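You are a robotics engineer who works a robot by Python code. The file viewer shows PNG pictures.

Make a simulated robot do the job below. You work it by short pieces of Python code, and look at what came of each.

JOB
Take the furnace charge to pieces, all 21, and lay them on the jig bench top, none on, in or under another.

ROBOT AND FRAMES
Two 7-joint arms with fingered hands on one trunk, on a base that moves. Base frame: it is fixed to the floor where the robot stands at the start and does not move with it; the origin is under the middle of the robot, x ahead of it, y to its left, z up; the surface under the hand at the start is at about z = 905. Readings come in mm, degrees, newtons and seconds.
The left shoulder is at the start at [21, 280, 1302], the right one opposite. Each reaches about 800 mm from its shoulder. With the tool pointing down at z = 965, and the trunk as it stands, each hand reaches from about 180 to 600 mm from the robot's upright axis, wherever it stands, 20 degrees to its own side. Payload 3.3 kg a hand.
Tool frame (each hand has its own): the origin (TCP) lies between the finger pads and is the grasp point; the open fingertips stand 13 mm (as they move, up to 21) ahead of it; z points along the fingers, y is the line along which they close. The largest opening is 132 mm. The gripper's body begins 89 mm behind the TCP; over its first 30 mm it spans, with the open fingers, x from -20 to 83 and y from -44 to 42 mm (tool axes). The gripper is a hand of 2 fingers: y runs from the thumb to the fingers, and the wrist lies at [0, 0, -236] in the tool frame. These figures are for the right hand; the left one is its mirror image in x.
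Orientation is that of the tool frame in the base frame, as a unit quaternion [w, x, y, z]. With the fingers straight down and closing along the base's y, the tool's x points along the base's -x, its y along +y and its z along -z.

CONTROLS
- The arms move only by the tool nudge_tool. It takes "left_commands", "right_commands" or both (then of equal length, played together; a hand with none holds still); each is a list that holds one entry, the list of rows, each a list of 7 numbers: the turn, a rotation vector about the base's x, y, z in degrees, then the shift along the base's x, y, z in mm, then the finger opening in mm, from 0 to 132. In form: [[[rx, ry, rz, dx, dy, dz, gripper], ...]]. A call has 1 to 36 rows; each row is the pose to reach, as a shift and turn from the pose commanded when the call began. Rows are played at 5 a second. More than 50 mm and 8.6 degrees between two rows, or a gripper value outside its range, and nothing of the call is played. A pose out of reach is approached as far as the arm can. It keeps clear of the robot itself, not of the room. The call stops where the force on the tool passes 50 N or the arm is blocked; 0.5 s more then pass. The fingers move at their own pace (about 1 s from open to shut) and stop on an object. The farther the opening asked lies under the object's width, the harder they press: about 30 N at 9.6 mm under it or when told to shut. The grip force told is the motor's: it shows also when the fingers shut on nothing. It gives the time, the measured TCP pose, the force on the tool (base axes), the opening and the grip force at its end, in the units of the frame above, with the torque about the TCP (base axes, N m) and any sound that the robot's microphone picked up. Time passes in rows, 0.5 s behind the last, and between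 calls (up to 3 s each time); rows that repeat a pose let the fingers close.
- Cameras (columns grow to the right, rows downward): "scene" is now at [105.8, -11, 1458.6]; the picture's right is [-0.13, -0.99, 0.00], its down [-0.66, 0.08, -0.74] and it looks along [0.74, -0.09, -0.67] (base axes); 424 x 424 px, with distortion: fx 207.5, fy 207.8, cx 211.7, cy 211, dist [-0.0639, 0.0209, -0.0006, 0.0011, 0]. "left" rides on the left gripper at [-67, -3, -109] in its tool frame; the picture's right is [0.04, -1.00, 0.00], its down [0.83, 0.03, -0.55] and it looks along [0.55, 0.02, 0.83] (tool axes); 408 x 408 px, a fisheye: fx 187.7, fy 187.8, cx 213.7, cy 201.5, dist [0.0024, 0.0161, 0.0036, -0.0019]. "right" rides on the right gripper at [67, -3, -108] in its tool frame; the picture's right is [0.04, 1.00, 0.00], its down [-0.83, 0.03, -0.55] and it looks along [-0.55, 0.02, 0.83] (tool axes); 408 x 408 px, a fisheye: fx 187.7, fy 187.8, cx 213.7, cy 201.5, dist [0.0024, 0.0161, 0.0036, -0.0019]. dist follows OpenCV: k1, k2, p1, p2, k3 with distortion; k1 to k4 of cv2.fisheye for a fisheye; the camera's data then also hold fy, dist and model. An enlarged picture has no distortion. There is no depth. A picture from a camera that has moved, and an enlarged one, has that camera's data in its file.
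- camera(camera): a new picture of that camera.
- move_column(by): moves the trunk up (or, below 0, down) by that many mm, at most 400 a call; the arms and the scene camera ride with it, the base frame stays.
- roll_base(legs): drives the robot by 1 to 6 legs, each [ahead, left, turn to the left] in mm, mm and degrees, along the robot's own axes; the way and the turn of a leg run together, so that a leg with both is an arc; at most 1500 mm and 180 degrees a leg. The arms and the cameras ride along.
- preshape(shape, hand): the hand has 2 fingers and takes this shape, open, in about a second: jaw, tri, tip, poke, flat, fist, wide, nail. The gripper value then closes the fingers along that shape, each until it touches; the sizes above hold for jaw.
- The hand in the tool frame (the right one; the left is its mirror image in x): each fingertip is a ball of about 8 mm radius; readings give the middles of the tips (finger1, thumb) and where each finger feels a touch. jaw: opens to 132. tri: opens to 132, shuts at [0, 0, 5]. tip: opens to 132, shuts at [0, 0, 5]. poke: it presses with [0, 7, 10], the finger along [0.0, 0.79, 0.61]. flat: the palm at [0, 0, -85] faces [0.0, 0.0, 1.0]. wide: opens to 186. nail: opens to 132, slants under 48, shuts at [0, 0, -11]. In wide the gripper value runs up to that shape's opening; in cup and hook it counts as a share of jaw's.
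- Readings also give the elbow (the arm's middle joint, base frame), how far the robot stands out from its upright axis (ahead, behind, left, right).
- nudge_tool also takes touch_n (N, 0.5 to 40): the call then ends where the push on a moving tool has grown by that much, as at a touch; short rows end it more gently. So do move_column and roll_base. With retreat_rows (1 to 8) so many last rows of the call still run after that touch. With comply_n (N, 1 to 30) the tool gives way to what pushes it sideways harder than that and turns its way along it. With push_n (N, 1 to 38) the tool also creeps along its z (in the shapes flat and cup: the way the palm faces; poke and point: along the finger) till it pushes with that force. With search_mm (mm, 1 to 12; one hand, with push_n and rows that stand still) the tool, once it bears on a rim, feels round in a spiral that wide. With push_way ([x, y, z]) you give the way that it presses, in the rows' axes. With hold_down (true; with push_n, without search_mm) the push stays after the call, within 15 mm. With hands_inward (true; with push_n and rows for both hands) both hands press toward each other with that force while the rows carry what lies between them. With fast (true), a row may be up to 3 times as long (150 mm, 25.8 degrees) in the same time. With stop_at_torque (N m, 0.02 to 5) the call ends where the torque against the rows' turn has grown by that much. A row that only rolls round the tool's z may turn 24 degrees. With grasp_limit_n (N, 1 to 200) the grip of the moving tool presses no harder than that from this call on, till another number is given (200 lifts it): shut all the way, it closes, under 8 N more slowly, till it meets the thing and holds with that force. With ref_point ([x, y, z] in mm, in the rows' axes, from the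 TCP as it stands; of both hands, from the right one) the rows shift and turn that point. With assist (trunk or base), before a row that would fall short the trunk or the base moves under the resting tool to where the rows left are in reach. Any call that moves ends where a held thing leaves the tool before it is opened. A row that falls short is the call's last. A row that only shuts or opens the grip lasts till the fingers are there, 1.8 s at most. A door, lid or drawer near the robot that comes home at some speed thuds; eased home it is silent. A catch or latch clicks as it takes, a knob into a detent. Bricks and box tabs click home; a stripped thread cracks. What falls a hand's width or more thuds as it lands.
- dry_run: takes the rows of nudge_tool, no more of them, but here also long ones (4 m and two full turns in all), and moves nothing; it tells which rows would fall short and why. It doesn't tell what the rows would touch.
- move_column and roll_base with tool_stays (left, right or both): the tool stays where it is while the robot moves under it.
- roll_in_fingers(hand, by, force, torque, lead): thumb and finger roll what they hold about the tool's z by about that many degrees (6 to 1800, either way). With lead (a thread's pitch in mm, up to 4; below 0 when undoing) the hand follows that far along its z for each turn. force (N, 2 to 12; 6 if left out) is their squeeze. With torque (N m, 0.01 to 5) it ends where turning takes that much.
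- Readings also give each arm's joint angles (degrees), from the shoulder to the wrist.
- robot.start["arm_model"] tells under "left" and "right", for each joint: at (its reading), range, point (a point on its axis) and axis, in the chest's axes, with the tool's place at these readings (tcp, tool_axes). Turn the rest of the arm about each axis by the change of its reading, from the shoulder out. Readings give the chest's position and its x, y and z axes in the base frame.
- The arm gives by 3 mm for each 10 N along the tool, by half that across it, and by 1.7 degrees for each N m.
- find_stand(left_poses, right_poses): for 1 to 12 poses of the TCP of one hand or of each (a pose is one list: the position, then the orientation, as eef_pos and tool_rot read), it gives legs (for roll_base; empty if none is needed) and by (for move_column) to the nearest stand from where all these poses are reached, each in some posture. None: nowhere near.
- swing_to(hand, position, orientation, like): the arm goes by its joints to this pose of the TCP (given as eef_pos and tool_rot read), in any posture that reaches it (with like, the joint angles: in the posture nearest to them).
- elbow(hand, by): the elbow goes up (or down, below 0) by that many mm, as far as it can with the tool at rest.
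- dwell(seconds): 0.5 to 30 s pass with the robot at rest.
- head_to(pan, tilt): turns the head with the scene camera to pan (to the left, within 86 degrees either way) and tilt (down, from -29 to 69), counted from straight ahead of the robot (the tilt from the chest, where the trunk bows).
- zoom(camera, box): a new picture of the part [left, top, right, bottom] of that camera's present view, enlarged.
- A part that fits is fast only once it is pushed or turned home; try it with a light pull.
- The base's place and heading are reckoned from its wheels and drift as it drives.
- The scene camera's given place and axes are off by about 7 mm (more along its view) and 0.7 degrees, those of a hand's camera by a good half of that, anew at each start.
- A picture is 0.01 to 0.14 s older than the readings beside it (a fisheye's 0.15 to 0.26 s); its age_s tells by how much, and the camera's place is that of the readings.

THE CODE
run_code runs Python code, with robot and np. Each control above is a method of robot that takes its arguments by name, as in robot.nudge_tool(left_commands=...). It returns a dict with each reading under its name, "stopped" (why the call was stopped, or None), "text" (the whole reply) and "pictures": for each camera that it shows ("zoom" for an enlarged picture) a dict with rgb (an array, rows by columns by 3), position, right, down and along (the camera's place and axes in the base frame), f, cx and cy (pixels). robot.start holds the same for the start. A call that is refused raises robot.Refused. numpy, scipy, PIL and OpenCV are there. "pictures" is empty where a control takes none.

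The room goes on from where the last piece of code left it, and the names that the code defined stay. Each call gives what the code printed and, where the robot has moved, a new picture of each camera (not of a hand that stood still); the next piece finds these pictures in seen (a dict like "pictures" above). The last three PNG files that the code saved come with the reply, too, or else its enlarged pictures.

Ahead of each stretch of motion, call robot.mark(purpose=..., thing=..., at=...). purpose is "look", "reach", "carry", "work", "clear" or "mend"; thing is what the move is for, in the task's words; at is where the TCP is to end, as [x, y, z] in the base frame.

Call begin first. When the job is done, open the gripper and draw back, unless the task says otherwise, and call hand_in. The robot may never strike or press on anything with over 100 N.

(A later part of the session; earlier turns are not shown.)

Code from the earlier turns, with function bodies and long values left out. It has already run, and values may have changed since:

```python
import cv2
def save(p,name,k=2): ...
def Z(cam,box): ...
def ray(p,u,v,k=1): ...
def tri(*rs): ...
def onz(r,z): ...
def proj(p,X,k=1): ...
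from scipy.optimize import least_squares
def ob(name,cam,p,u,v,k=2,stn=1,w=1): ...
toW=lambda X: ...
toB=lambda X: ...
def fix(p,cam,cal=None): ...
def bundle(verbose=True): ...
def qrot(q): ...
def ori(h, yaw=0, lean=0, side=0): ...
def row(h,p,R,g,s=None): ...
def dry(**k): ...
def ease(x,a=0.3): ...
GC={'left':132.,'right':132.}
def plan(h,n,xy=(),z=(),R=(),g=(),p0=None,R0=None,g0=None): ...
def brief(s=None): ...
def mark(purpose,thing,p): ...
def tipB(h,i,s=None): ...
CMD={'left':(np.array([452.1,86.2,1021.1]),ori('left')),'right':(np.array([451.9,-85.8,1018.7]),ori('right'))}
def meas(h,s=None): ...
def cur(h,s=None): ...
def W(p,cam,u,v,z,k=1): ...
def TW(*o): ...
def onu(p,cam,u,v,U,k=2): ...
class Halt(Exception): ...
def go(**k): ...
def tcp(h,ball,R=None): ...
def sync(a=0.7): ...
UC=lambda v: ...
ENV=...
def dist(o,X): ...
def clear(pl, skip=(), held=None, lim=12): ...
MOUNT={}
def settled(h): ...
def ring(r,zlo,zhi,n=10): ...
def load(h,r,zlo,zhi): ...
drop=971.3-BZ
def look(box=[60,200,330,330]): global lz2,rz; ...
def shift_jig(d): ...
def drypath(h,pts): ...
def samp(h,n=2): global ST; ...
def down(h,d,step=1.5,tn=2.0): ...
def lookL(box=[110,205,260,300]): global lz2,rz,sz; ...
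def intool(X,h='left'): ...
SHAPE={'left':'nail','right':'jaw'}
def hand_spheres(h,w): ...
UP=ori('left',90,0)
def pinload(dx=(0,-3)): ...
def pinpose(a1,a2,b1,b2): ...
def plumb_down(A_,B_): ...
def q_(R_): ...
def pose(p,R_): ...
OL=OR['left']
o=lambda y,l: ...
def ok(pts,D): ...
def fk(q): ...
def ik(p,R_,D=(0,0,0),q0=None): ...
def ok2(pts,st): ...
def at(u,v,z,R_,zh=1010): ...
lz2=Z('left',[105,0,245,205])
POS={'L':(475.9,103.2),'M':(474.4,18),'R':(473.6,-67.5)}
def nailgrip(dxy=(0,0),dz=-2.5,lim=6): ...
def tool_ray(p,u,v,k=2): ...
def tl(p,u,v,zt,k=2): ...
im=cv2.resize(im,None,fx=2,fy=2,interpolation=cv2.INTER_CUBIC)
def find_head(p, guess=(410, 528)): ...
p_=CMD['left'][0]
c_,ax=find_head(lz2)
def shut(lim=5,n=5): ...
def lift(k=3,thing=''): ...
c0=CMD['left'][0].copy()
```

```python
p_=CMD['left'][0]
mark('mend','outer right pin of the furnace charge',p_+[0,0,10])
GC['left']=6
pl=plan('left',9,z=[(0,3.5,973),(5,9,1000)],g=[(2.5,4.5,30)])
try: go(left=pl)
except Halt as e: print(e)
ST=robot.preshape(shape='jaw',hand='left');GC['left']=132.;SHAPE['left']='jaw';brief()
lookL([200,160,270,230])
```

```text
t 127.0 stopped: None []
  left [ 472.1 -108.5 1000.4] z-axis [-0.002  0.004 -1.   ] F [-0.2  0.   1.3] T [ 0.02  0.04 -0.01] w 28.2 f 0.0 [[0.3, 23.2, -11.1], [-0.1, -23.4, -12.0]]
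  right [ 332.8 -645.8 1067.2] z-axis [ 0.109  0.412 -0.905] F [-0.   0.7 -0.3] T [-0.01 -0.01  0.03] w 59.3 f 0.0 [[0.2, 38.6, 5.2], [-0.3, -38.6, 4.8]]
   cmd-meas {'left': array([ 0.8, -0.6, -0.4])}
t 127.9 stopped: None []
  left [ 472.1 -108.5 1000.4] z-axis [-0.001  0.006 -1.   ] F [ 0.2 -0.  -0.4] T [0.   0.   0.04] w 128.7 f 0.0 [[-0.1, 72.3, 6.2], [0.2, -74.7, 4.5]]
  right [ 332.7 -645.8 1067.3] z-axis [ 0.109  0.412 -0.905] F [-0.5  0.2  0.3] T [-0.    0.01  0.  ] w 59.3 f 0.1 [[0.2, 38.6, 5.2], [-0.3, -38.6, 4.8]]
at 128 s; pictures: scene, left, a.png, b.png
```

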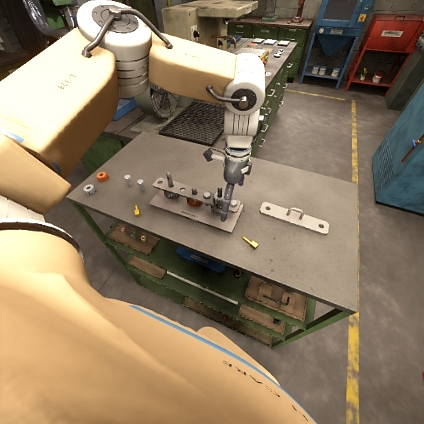

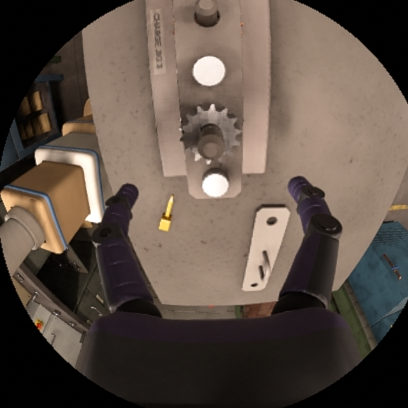

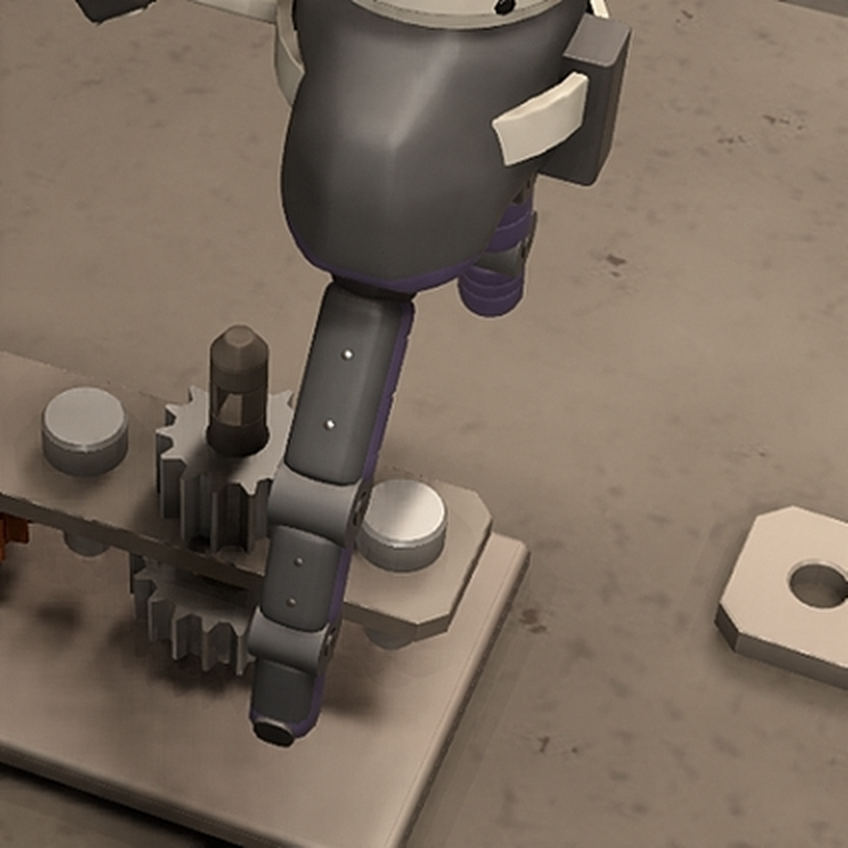

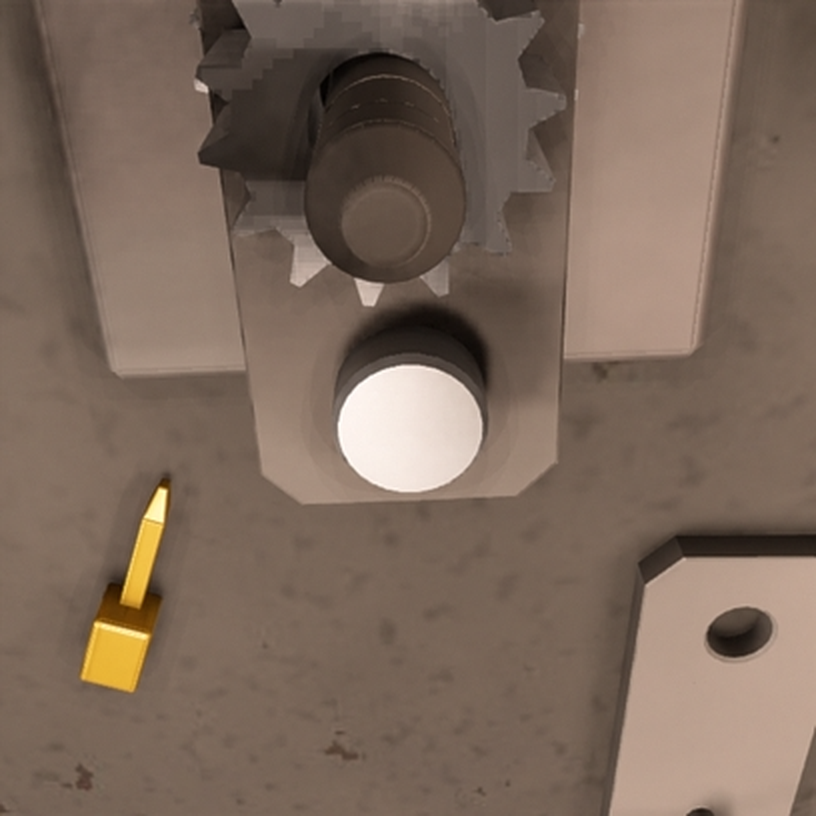

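```python
off=tl(lz2,410,427.5,17.6)-[-1,-.85,0];print(off)
p_=CMD['left'][0]
tgt=p_[:2]+[-off[1],-off[0]]
mark('reach','outer right pin of the furnace charge',[*tgt,985])
go(left=plan('left',7,g=[(0,4,27)],xy=[(0,3,tgt)],z=[(3,7,987.5)]))
down('left',6,step=1.2,tn=1.5)
lookL([200,165,270,235])
```

```text
[ 2.8 -0.1 17.6]
t 131.4 stopped: None []
  left [ 472.9 -111.1  988.5] z-axis [-0.001  0.006 -1.   ] F [ 0.  -0.1 -0.7] T [ 0.01 -0.04 -0.01] w 25.0 f 0.1 [[-0.2, 20.6, 5.9], [0.0, -21.6, 4.9]]
  right [ 332.7 -645.8 1067.3] z-axis [ 0.109  0.412 -0.905] F [-0.1 -0.2  0.1] T [0.   0.   0.01] w 59.3 f 0.1 [[0.2, 38.6, 5.2], [-0.3, -38.6, 4.8]]
   cmd-meas {'left': array([ 0.1, -0.8, -1. ])}
t 132.6 stopped: stopped in row 4 (left hand): the force on the tool changed by as much as was asked; the commanded pose now lies on the row's line, as far along as the tool got []
  left [ 472.3 -112.4  986.8] z-axis [-0.001  0.006 -1.   ] F [-0.1  0.8  0.2] T [ 0.01 -0.05  0.  ] w 26.7 f 0.2 [[0.3, 22.4, 4.5], [0.0, -21.6, 4.9]]
  right [ 332.6 -645.7 1067.1] z-axis [ 0.109  0.412 -0.905] F [-0.4  0.3 -0.4] T [0.02 0.02 0.01] w 59.3 f 0.3 [[0.2, 38.6, 5.2], [-0.3, -38.6, 4.8]]
   cmd-meas {'left': array([0., 0., 0.])}
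at 133 s; pictures: scene, left, a.png, b.png
```

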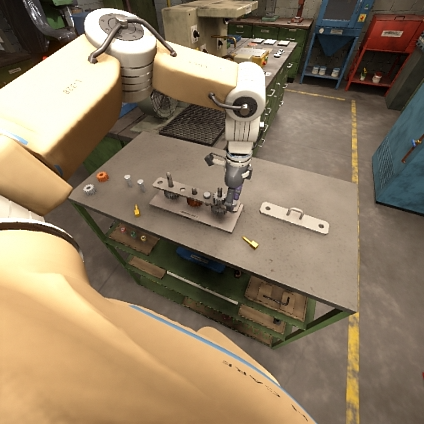

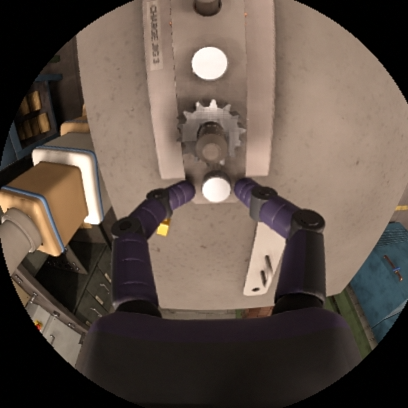

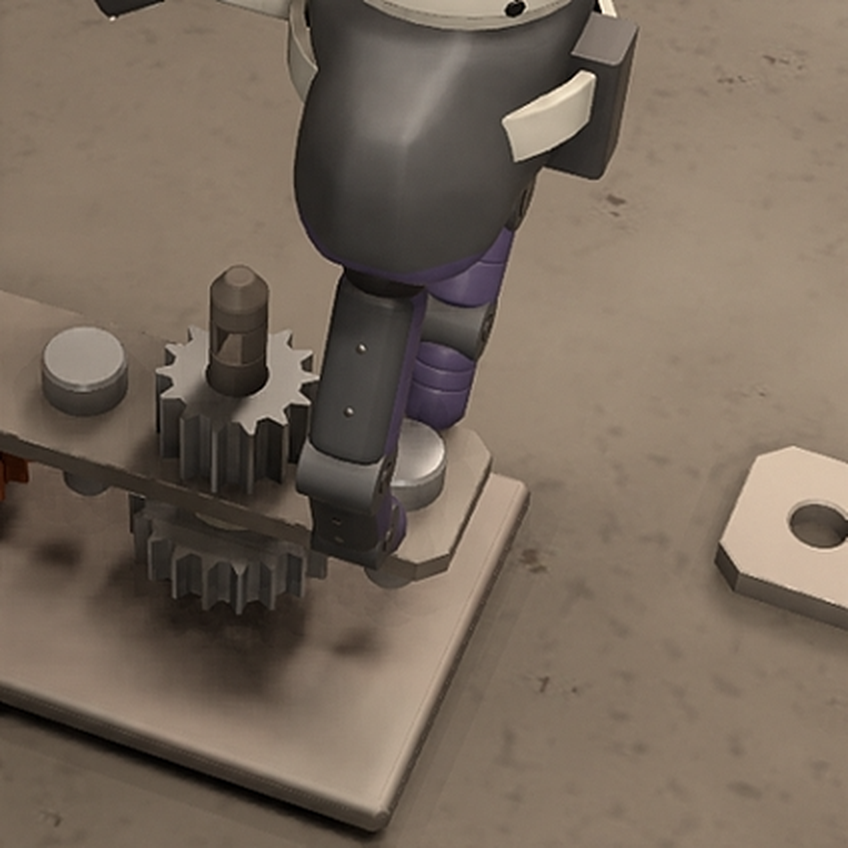

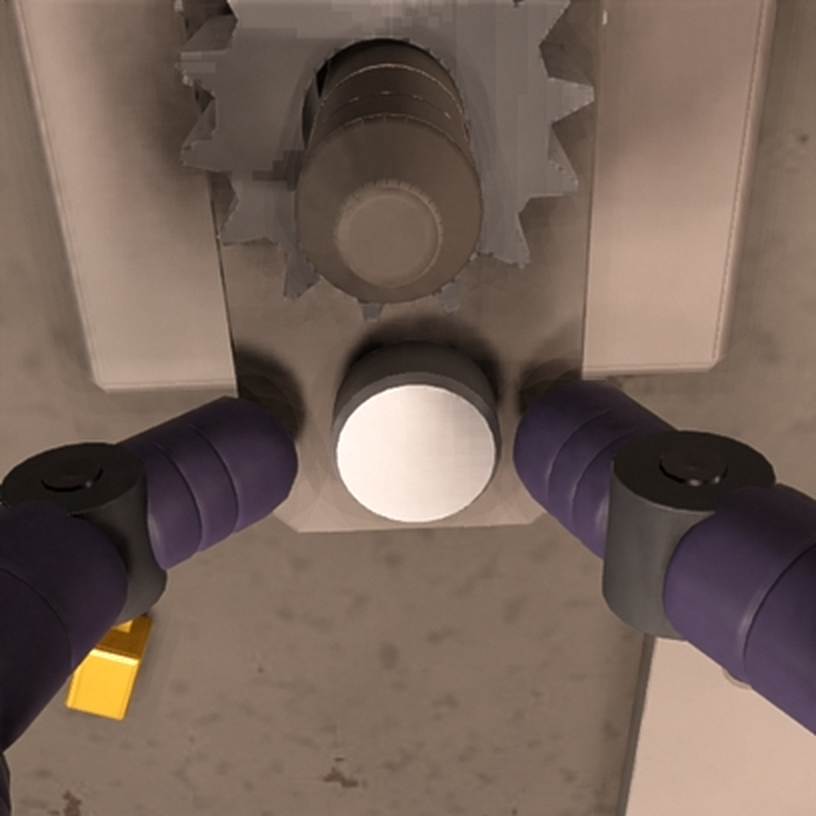

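```python
p_=CMD['left'][0];c0=p_.copy()
go(left=plan('left',6,xy=[(0,1,p_[:2]+[1,0])],z=[(0,1,p_[2]-1.5)],g=[(2,3,0)]),grasp_limit_n=6,push_n=4,push_way=[0,0,-1])
l0=Z('left',[150,120,280,250])
CMD['left']=(CMD['left'][0]-[0,0,1],CMD['left'][1])
try: lift(3,'outer right pin of the furnace charge')
except Halt as e: print(e)
lookL([200,160,270,230]);save(l0,'c.png',2)
```

```text
t 134.3 stopped: None []
  left [ 473.9 -112.2  988.7] z-axis [-0.001  0.006 -1.   ] F [-1.6 -0.4  1.2] T [ 0.02 -0.02  0.03] w 15.6 f 6.0 [[-0.1, 12.4, 5.5], [0.0, -21.6, 4.9]]
  right [ 331.2 -645.1 1068.5] z-axis [ 0.109  0.412 -0.905] F [ 0.  -0.1 -0.7] T [ 0.04 -0.03 -0.02] w 59.3 f 0.0 [[0.2, 38.6, 5.2], [-0.3, -38.6, 4.8]]
   ['left_mean force: [-0.82, 0.7, 5.22]', 'left_touch: [[2.2, 8.9, 9.4], -]', 'right_mean force: [-0.12, -0.49, 0.0]']
   cmd-meas {'left': array([0., 0., 0.])}
t 135.9 stopped: stopped in row 3 (left hand): the held thing left the tool; the commanded pose is now the measured one ['stopped in row 3 (left hand): the held thing left the tool; the commanded pose is now the measured one']
  left [ 473.7 -112.  1004.9] z-axis [-0.001  0.006 -1.   ] F [ 0.3 -0.3  1. ] T [ 0.02 -0.   -0.01] w 7.4 f 5.2 [[0.1, 1.8, 1.5], [-0.4, -11.9, 3.1]]
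  right [ 332.1 -645.4 1066.7] z-axis [ 0.109  0.412 -0.905] F [-0.9 -0.1 -0.5] T [ 0.01 -0.02  0.02] w 59.3 f 0.0 [[0.2, 38.6, 5.2], [-0.3, -38.6, 4.8]]
   cmd-meas {'left': array([0., 0., 0.])}
stopped in row 3 (left hand): the held thing left the tool; the commanded pose is now the measured one
at 136 s; pictures: scene, left, a.png, b.png, c.png
```

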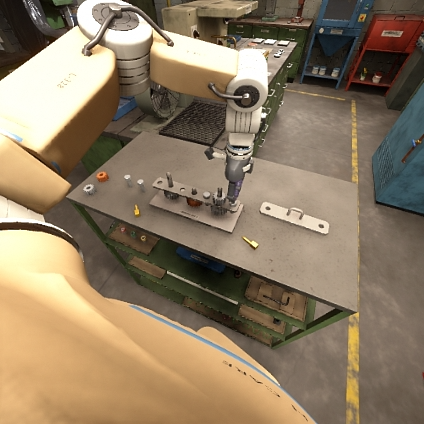

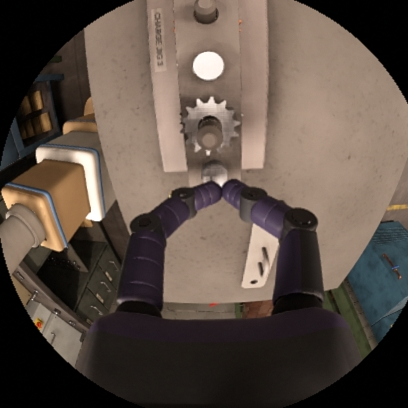

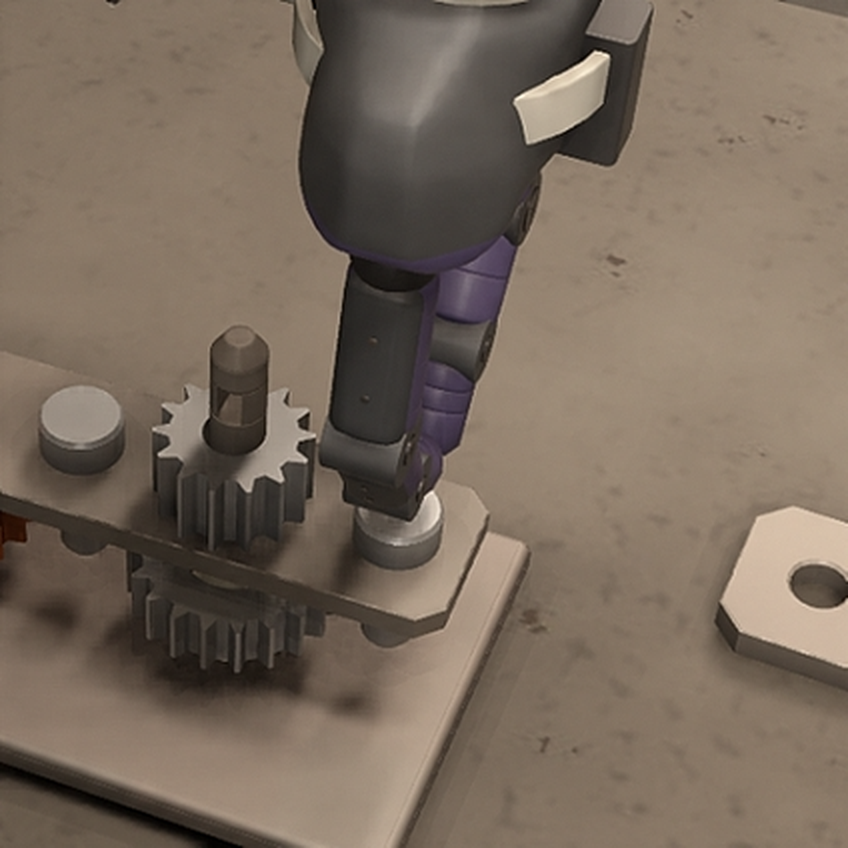

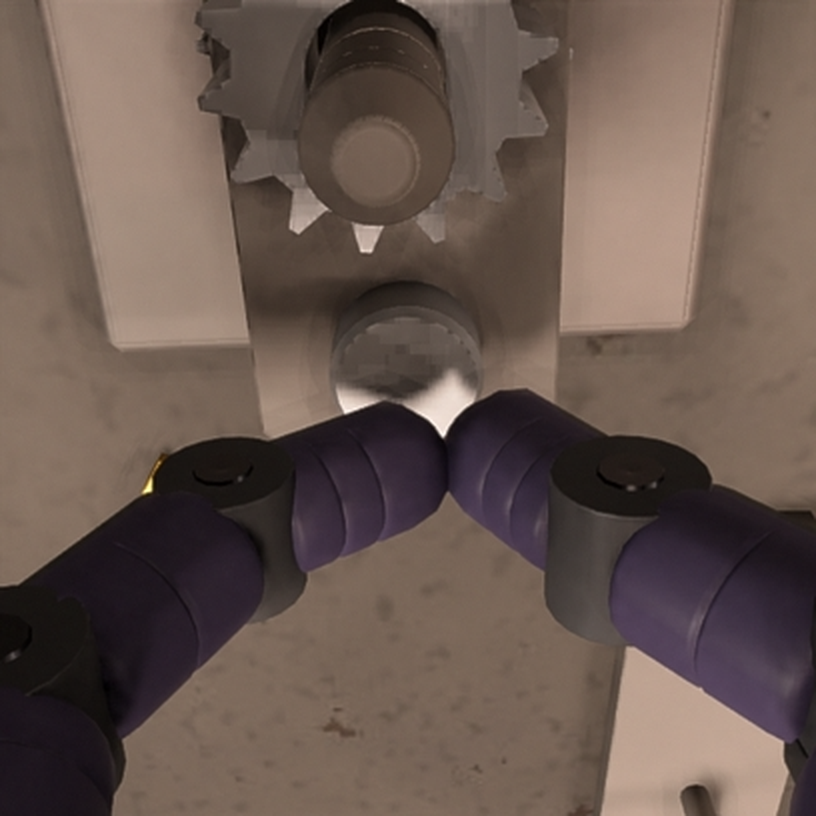

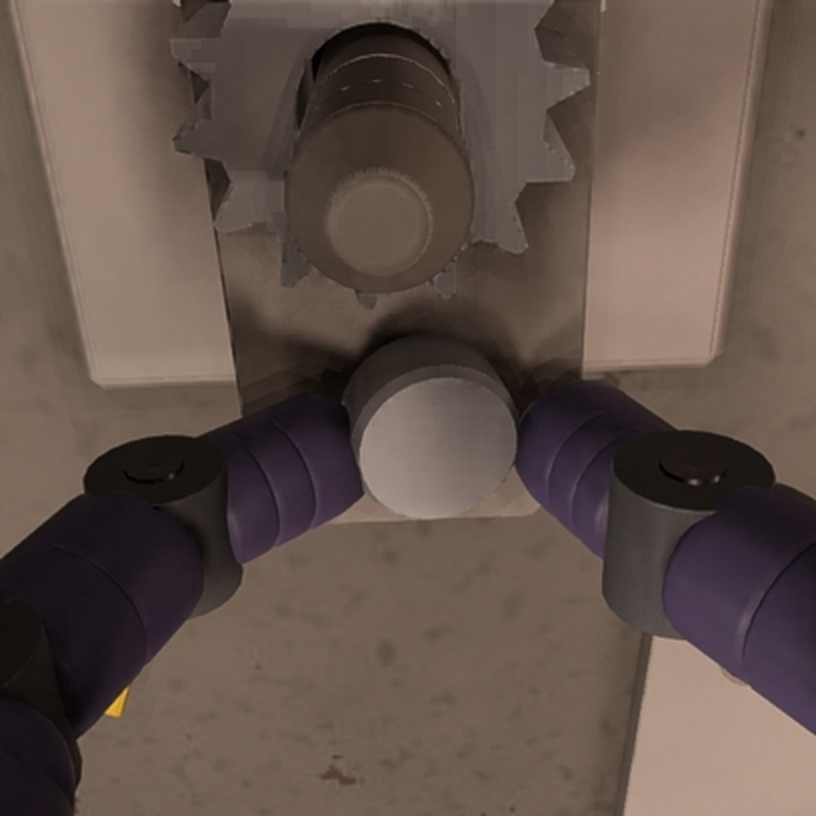

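```python
GC['left']=6
gp=tcp('left',[*POS['R'],984])
pl=plan('left',8,g=[(0,2,54)],xy=[(1.5,7,gp[:2])],z=[(3,8,gp[2])],R=[(1,7,OL)])
clear({'left':pl})
mark('reach','right upper gear of the furnace charge',gp)
go(left=pl)
lookL([185,160,255,230])
```

```text
{('left', 'tray'): (6.6, 8), ('left', 'UGR'): (5.1, 7), ('left', 'P4'): (8.7, 1), ('hands', ''): (499.2, 1)}
t 138.4 stopped: None []
  left [472.7 -65.9 989.2] z-axis [ 0.004 -0.425 -0.905] F [-0.4 -0.3  0. ] T [-0.01  0.02  0.01] w 54.6 f 0.1 [[0.7, 35.2, 4.3], [0.6, -35.5, 5.5]]
  right [ 331.9 -644.2 1066.9] z-axis [ 0.109  0.412 -0.905] F [0.2 0.9 1. ] T [-0.02  0.    0.01] w 59.3 f 0.0 [[0.2, 38.6, 5.2], [-0.3, -38.6, 4.8]]
   cmd-meas {'left': array([ 0.9,  0.4, -0.9])}
at 138 s; pictures: scene, left, a.png, b.png
```

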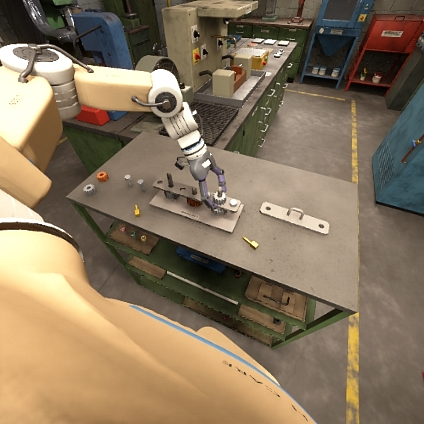

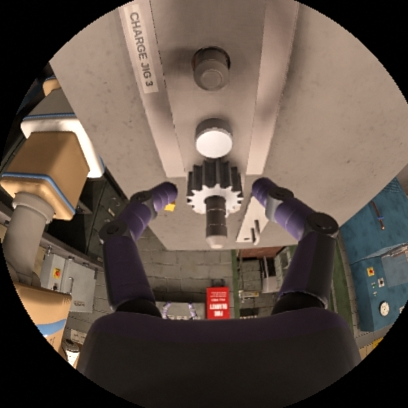

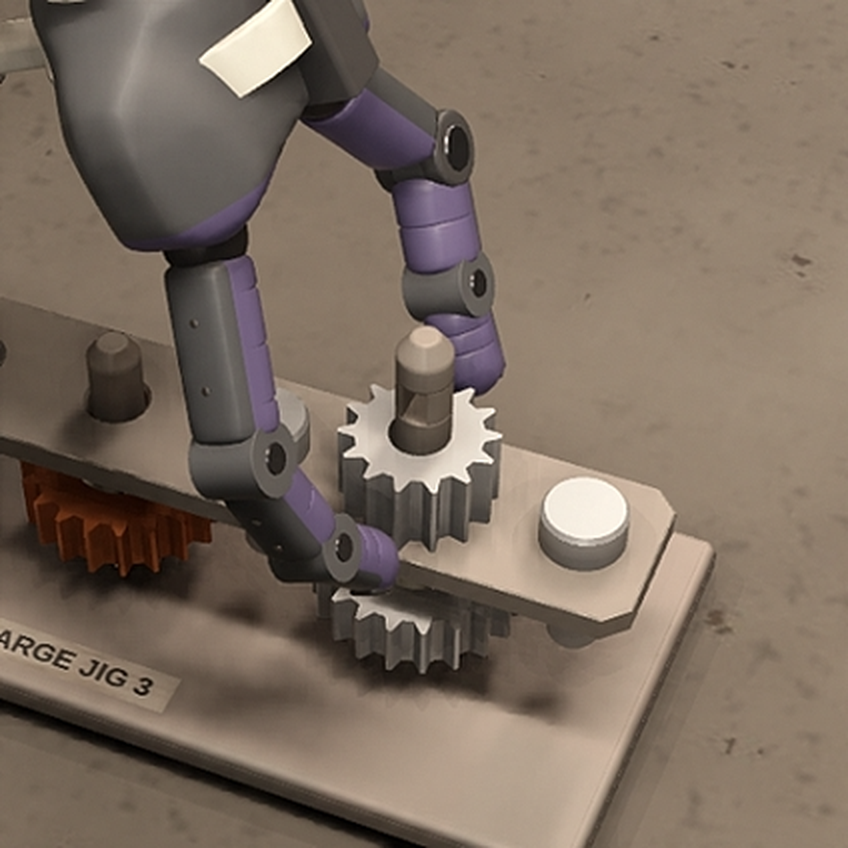

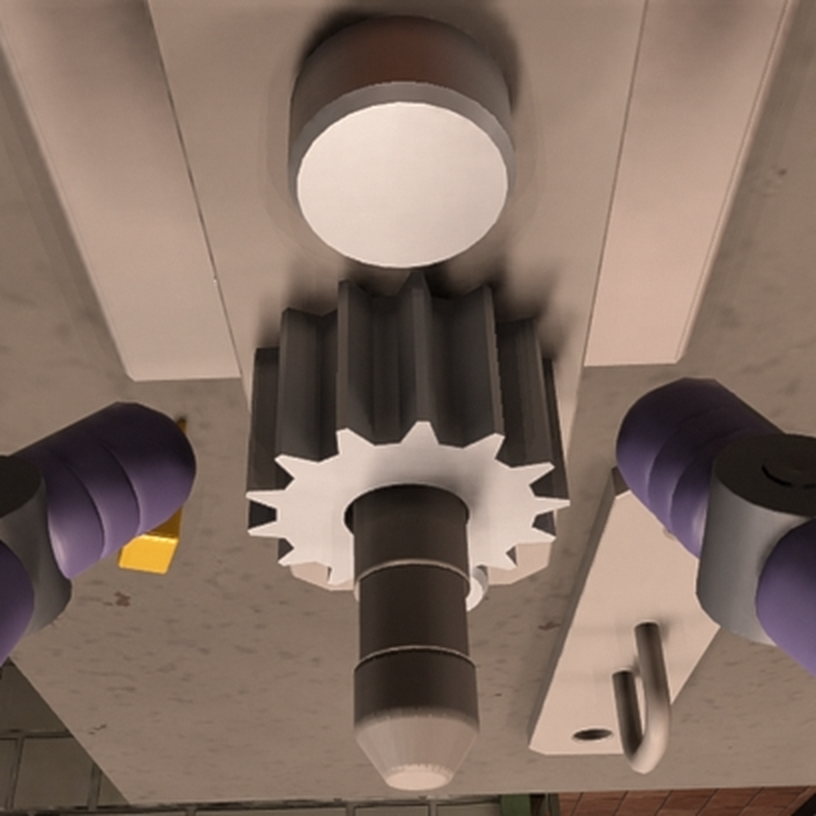

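```python
X=W(lz2,'left',408,514,994,2);S_=settled('left');print(X,S_,S_+CMD['left'][1].apply([0,0,4.7]))
p_=CMD['left'][0]
go(left=plan('left',4,g=[(0,2,24)],z=[(0,1,p_[2]-1)]),grasp_limit_n=7)
```

```text
[473.8 -64.2 994. ] [473.3 -64.5 989.4] [473.3 -66.5 985.1]
t 139.8 stopped: None []
  left [472.9 -66.5 987.8] z-axis [ 0.004 -0.425 -0.905] F [-0.1 -0.   1.8] T [-0.   -0.02  0.01] w 29.8 f 7.0 [[0.1, 22.1, 4.0], [-0.1, -22.5, 3.7]]
  right [ 331.7 -644.1 1067. ] z-axis [ 0.109  0.412 -0.905] F [0.6 0.2 0.1] T [ 0.02  0.02 -0.04] w 59.3 f 0.0 [[0.2, 38.6, 5.2], [-0.3, -38.6, 4.8]]
   ['left_mean force: [0.22, 0.06, 1.04]', 'left_touch: [[0.0, 18.7, 4.2], [0.0, -19.0, 4.7]]', 'right_mean force: [-0.07, 0.22, 0.01]']
   cmd-meas {'left': array([ 0.7,  0.9, -0.5])}
at 140 s; pictures: scene, left
```

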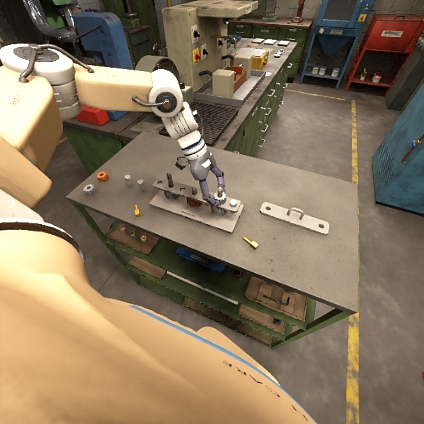

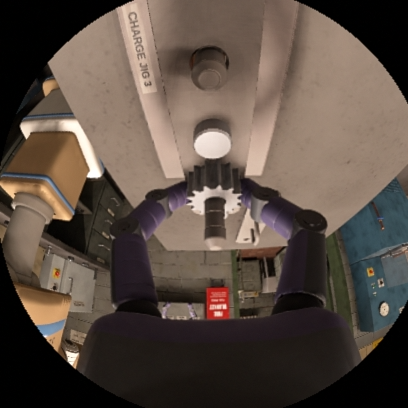

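```python
n=19;zl=CMD['left'][0][2]
pl=plan('left',n,z=[(0,6.5,zl+68),(9,17,zl-drop+5),(16,19,zl-drop-1)],xy=[(5.8,16,(388,-288))])
WH={'left':30}
clear({'left':pl},skip=['UGR'],held={'left':load('left',21,-12,10)})
mark('carry','right upper gear of the furnace charge',pl[-1][0])
go(left=pl,grasp_limit_n=10)
lookL([150,160,330,290])
```

```text
{('left', 'bench'): (1.9, 19), ('left', 'postR'): (6.6, 1), ('left', 'tray'): (4.0, 1), ('left-load', 'bench'): (-1.3, 19), ('left-load', 'postR'): (7.1, 1), ('left-load', 'tray'): (0.8, 1), ('left-load', 'SR'): (8.6, 1), ('left-load', 'P4'): (11.6, 2), ('hands', ''): (357.1, 16)}
t 143.8 stopped: None []
  left [ 387.1 -288.5  922. ] z-axis [ 0.004 -0.425 -0.905] F [ 0.1 -1.   1.4] T [-0.02 -0.01  0.01] w 26.8 f 9.0 [[-0.2, 21.2, 4.9], [-0.1, -21.3, 5.2]]
  right [ 331.5 -645.1 1067.4] z-axis [ 0.108  0.414 -0.904] F [0.4 0.3 0.3] T [ 0.02 -0.04 -0.04] w 59.3 f 0.0 [[0.2, 38.6, 5.2], [-0.3, -38.6, 4.8]]
   ['left_touch: [[0.0, 19.6, 4.7], [0.5, -17.7, 5.6]]']
   cmd-meas {'left': array([ 0.9,  0.5, -1.7])}
at 144 s; pictures: scene, left, a.png, b.png
```

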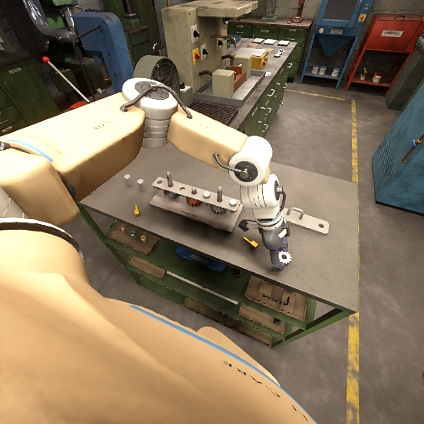

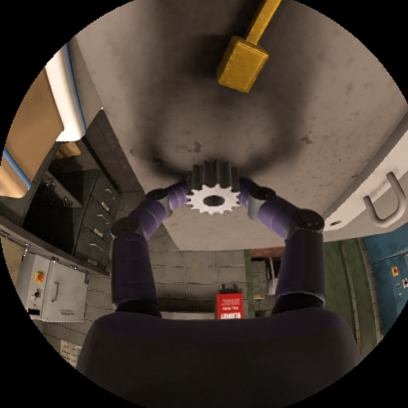

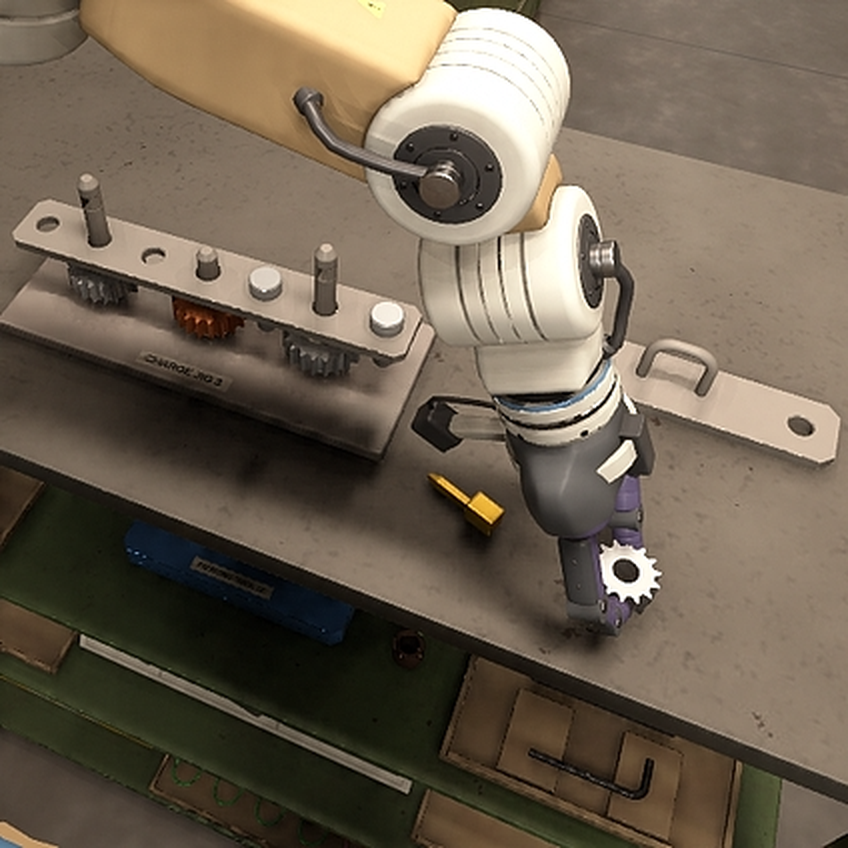

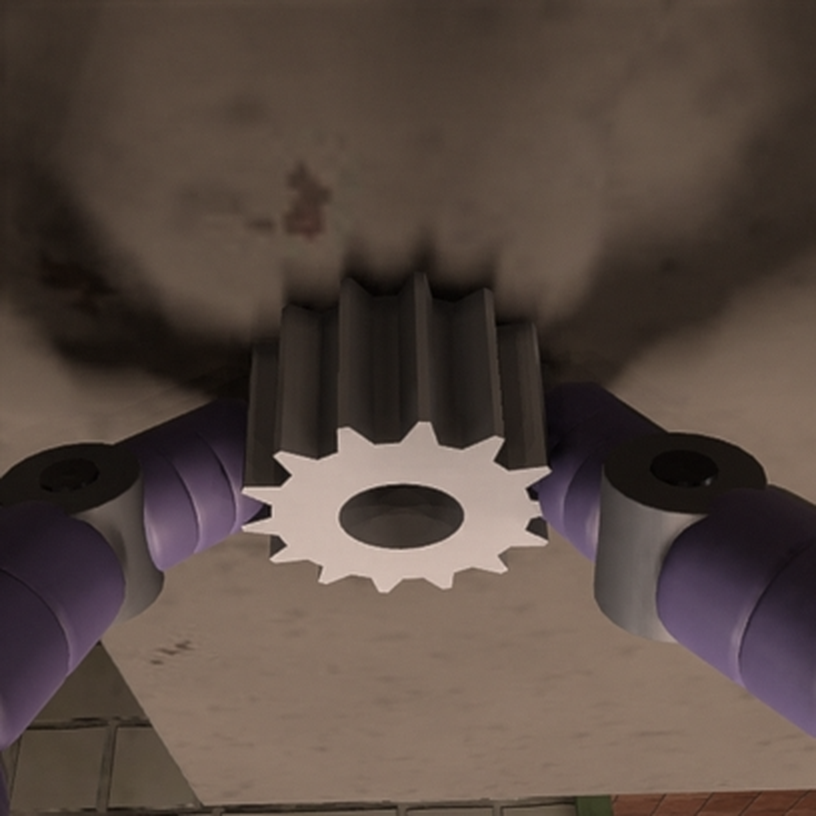

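```python
ENV['UGR']=('c',387,-290.5,21,905,929)
t1=Z('scene',[148,168,203,223]);t2=Z('scene',[195,178,250,233])
save(t1,'a.png',2.4);save(t2,'b.png',2.4)
```

```text
at 144 s; pictures: a.png, b.png
```

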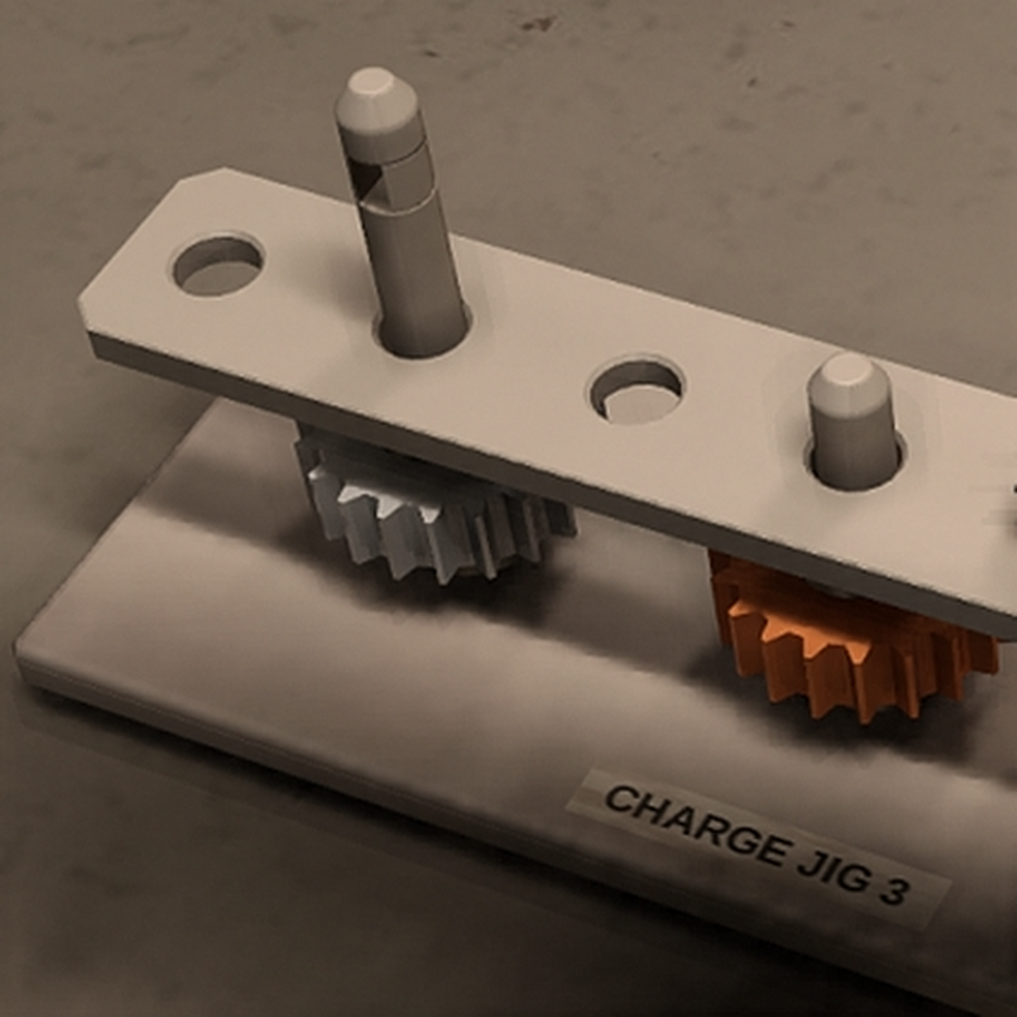

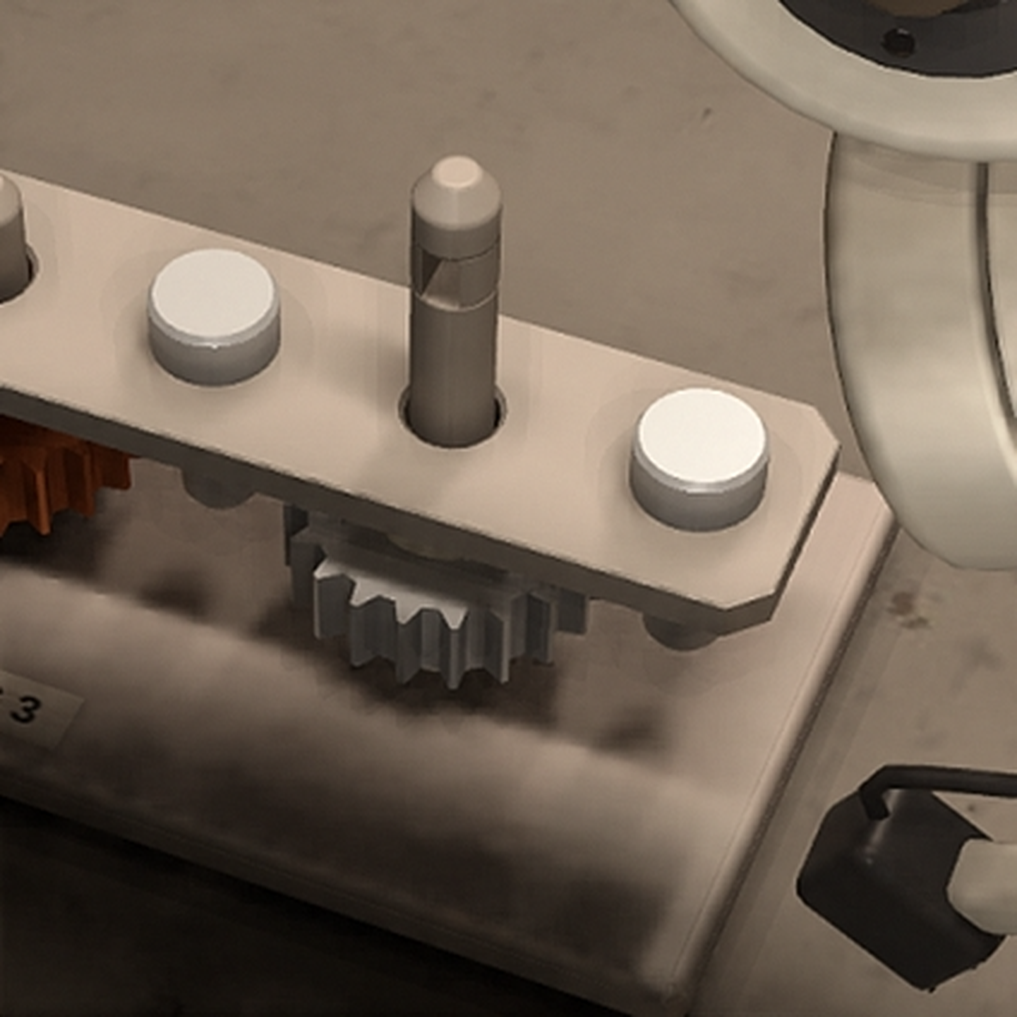

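```python
ZT=972.6
C_={n_:W(p_,'scene',*uv,ZT,2.4) for n_,p_,uv in [('FL',t1,(87,329)),('L1',t1,(78,300)),('L2',t1,(178,180)),('BL',t1,(224,167)),('FR',t2,(724,609)),('R1',t2,(773,593)),('R2',t2,(840,443)),('BR',t2,(812,406)),('h1',t1,(216,263)),('h2',t1,(636,388)),('h1a',t1,(167,277)),('h1b',t1,(265,250))]}
for k,v in C_.items(): print(k,v)
print('thick',onu(t1,'scene',98,358,C_['FL'][0],2.4),onu(t2,'scene',722,636,C_['FR'][0],2.4))
print('P3',W(t2,'scene',213,292,983,2.4),'P4',W(t2,'scene',701,435,983,2.4),'postR',W(t2,'scene',456,171,1027,2.4),'postM',W(t1,'scene',848,368,993.7,2.4),'postL',W(t1,'scene',371,82,1027,2.4))
# pin head height at its front
x=W(t2,'scene',699,492,981.6,2.4);print(x,onu(t2,'scene',697,530,x[0],2.4))
# lower gear teeth top / bottom
x=onu(t2,'scene',456,627,450,2.4);print('gear tooth',x,onu(t2,'scene',454,688,450,2.4))
```

```text
FL [451.5 158.8 972.6]
L1 [457.2 164.5 972.6]
L2 [491.3 165.3 972.6]
BL [497.5 159.3 972.6]
FR [ 450.9 -122.7  972.6]
R1 [ 456.9 -128.7  972.6]
R2 [ 490.9 -128.6  972.6]
BR [ 496.9 -121.8  972.6]
h1 [474.8 146.6 972.6]
h2 [474.8  60.8 972.6]
h1a [468.3 152.9 972.6]
h1b [481.  140.2 972.6]
thick [451.5 158.5 965.6] [ 450.9 -122.8  965.9]
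P3 [474.9 -24.8 983. ] P4 [ 475.1 -109.8  983. ] postR [ 474.  -68. 1027.] postM [474.3  17.2 993.7] postL [ 476.   103.2 1027. ]
[ 464.8 -113.1  981.6] [ 464.8 -113.3  972.5]
gear tooth [450.  -78.1 948.5] [450.  -77.9 932.2]
at 144 s; pictures: none, as the robot has not moved
```

```python
ENV['tray']=('b',[474.2,18.2,969.2],[23,147,3.5]);WH={}
for k in 'LMR':
    u,v=POS[k];ENV['G'+k]=('c',u,v,28,932,949);ENV['S'+k]=('c',u,v,15,949,965.7);ENV['s'+k]=('c',u,v,15,917,932)
n=18
pl=plan('left',n,g=[(0,2,48),(7,11,60)],z=[(2,9,1058),(12,18,974)],xy=[(4,14.5,(474.2,2))],R=[(4,12,UP)])
clear({'left':pl})
mark('reach','tray of the furnace charge',pl[-1][0])
go(left=pl)
lookL([170,165,230,225])
```

```text
{('left', 'bench'): (1.9, 1), ('left', 'tray'): (6.5, 18), ('left', 'UGR'): (-8.5, 1), ('hands', ''): (350.4, 5)}
t 148.3 stopped: None []
  left [473.6   3.5 974.7] z-axis [-0.001 -0.002 -1.   ] F [-0.9 -0.1  1. ] T [ 0.01 -0.03  0.02] w 59.9 f 0.1 [[0.1, 38.0, 5.3], [-0.4, -39.4, 4.7]]
  right [ 331.7 -644.6 1068.7] z-axis [ 0.107  0.411 -0.905] F [-0.1  0.5  0.3] T [0.   0.02 0.01] w 59.3 f 0.0 [[0.2, 38.6, 5.2], [-0.3, -38.6, 4.8]]
   cmd-meas {'left': array([ 0.6, -1.5, -0.7])}
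at 148 s; pictures: scene, left, a.png, b.png
```

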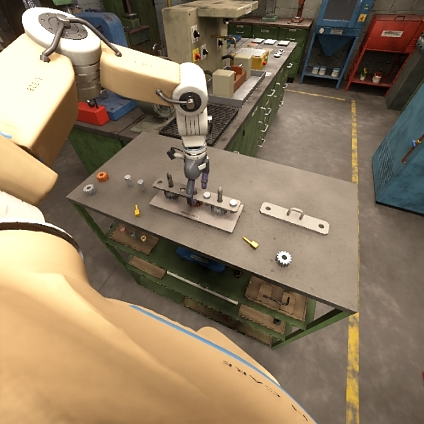

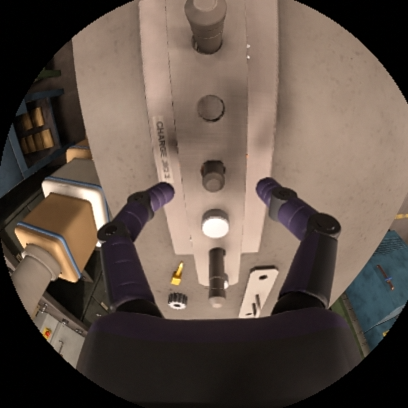

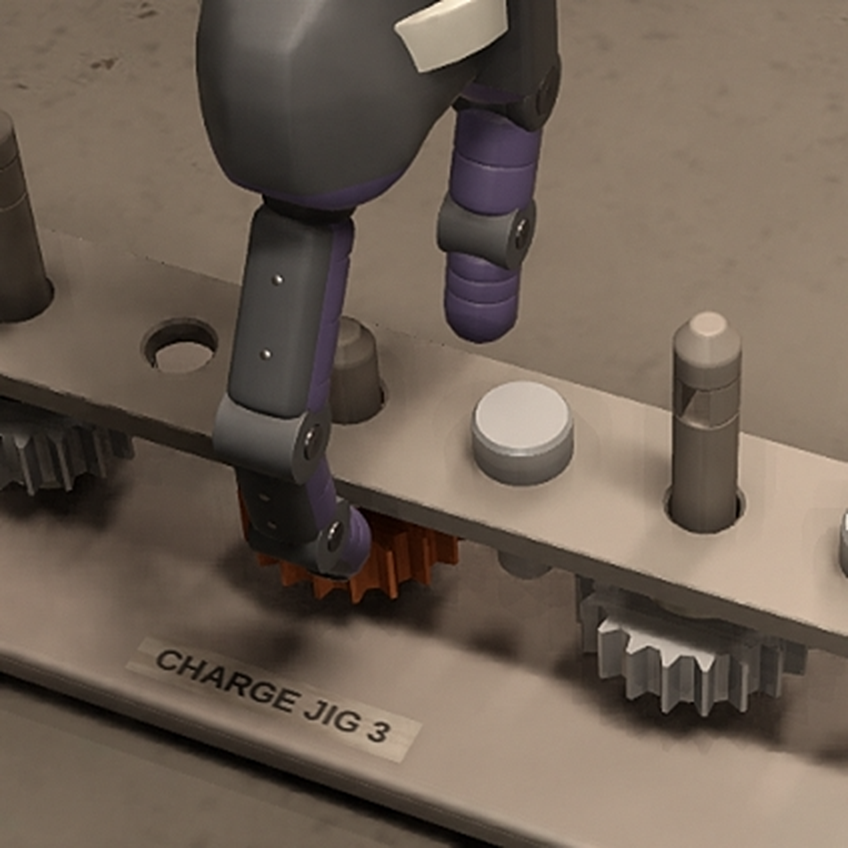

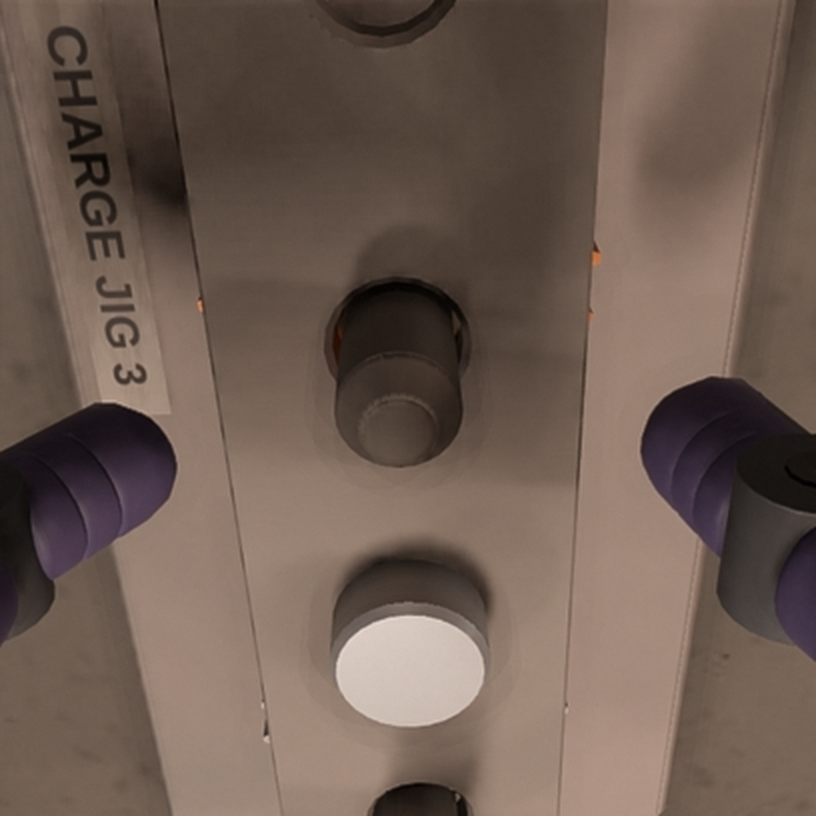

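```python
hx=tl(lz2,398,343,2.1)-[-1,-.85,0];px=tl(lz2,411,670,-8.4)-[-1,-.85,0];print(hx,px,settled('left'))
p_=CMD['left'][0]
dv=-(hx[0]+16.2)
go(left=plan('left',4,xy=[(0,1,p_[:2]+[0,float(np.clip(dv,-2,2))])],z=[(0,1,p_[2]-0.5)],g=[(1,3,34)]),grasp_limit_n=20)
l0=Z('left',[150,120,280,250]);save(l0,'c.png',2)
if ST.get('left_touch'):
    p_=CMD['left'][0];mark('carry','tray of the furnace charge',p_+[0,0,16])
    try: go(left=plan('left',4,z=[(0,4,p_[2]+16)]))
    except Halt as e: print(e)
lookL([145,155,250,240])
```

```text
[-16.8   0.7   2.1] [23.9  0.7 -8.4] [476.    5.3 976.2]
t 149.8 stopped: None []
  left [473.4   3.8 974.2] z-axis [ 0.002 -0.001 -1.   ] F [-0.3 -0.3  0. ] T [ 0.02 -0.    0.01] w 42.2 f 19.8 [[-0.2, 27.9, 4.7], [0.0, -28.0, 4.0]]
  right [ 331.6 -644.6 1068.7] z-axis [ 0.107  0.411 -0.905] F [0.3 0.3 0.5] T [ 0.01 -0.01 -0.02] w 59.3 f 0.0 [[0.2, 38.6, 5.2], [-0.3, -38.6, 4.8]]
   ['left_mean force: [-0.87, 0.26, -0.04]', 'left_touch: [[-0.8, 23.3, 4.9], [0.8, -22.8, 3.7]]', 'right_mean force: [0.19, 0.02, -0.05]']
   cmd-meas {'left': array([ 0.8, -1.2, -0.7])}
t 150.7 stopped: stopped in row 3 (left hand): the force on the tool passed its limit at 92 N (the readings are from after the stop); the commanded pose is now the measured one []
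  left [473.8   2.9 982.3] z-axis [ 0.004 -0.001 -1.   ] F [ 0.6 -0.9  0.4] T [ 0.01  0.03 -0.01] w 19.0 f 18.1 [[0.6, 1.8, -2.0], [0.2, -9.7, -0.2]]
  right [ 331.8 -644.6 1068.5] z-axis [ 0.109  0.412 -0.905] F [ 0.3  0.6 -0.3] T [ 0.01  0.   -0.01] w 59.3 f 0.0 [[0.2, 38.6, 5.2], [-0.3, -38.6, 4.8]]
   cmd-meas {'left': array([0., 0., 0.])}
stopped in row 3 (left hand): the force on the tool passed its limit at 92 N (the readings are from after the stop); the commanded pose is now the measured one
at 151 s; hardest force stop 92 N; pictures: scene, left, c.png, a.png, b.png
```

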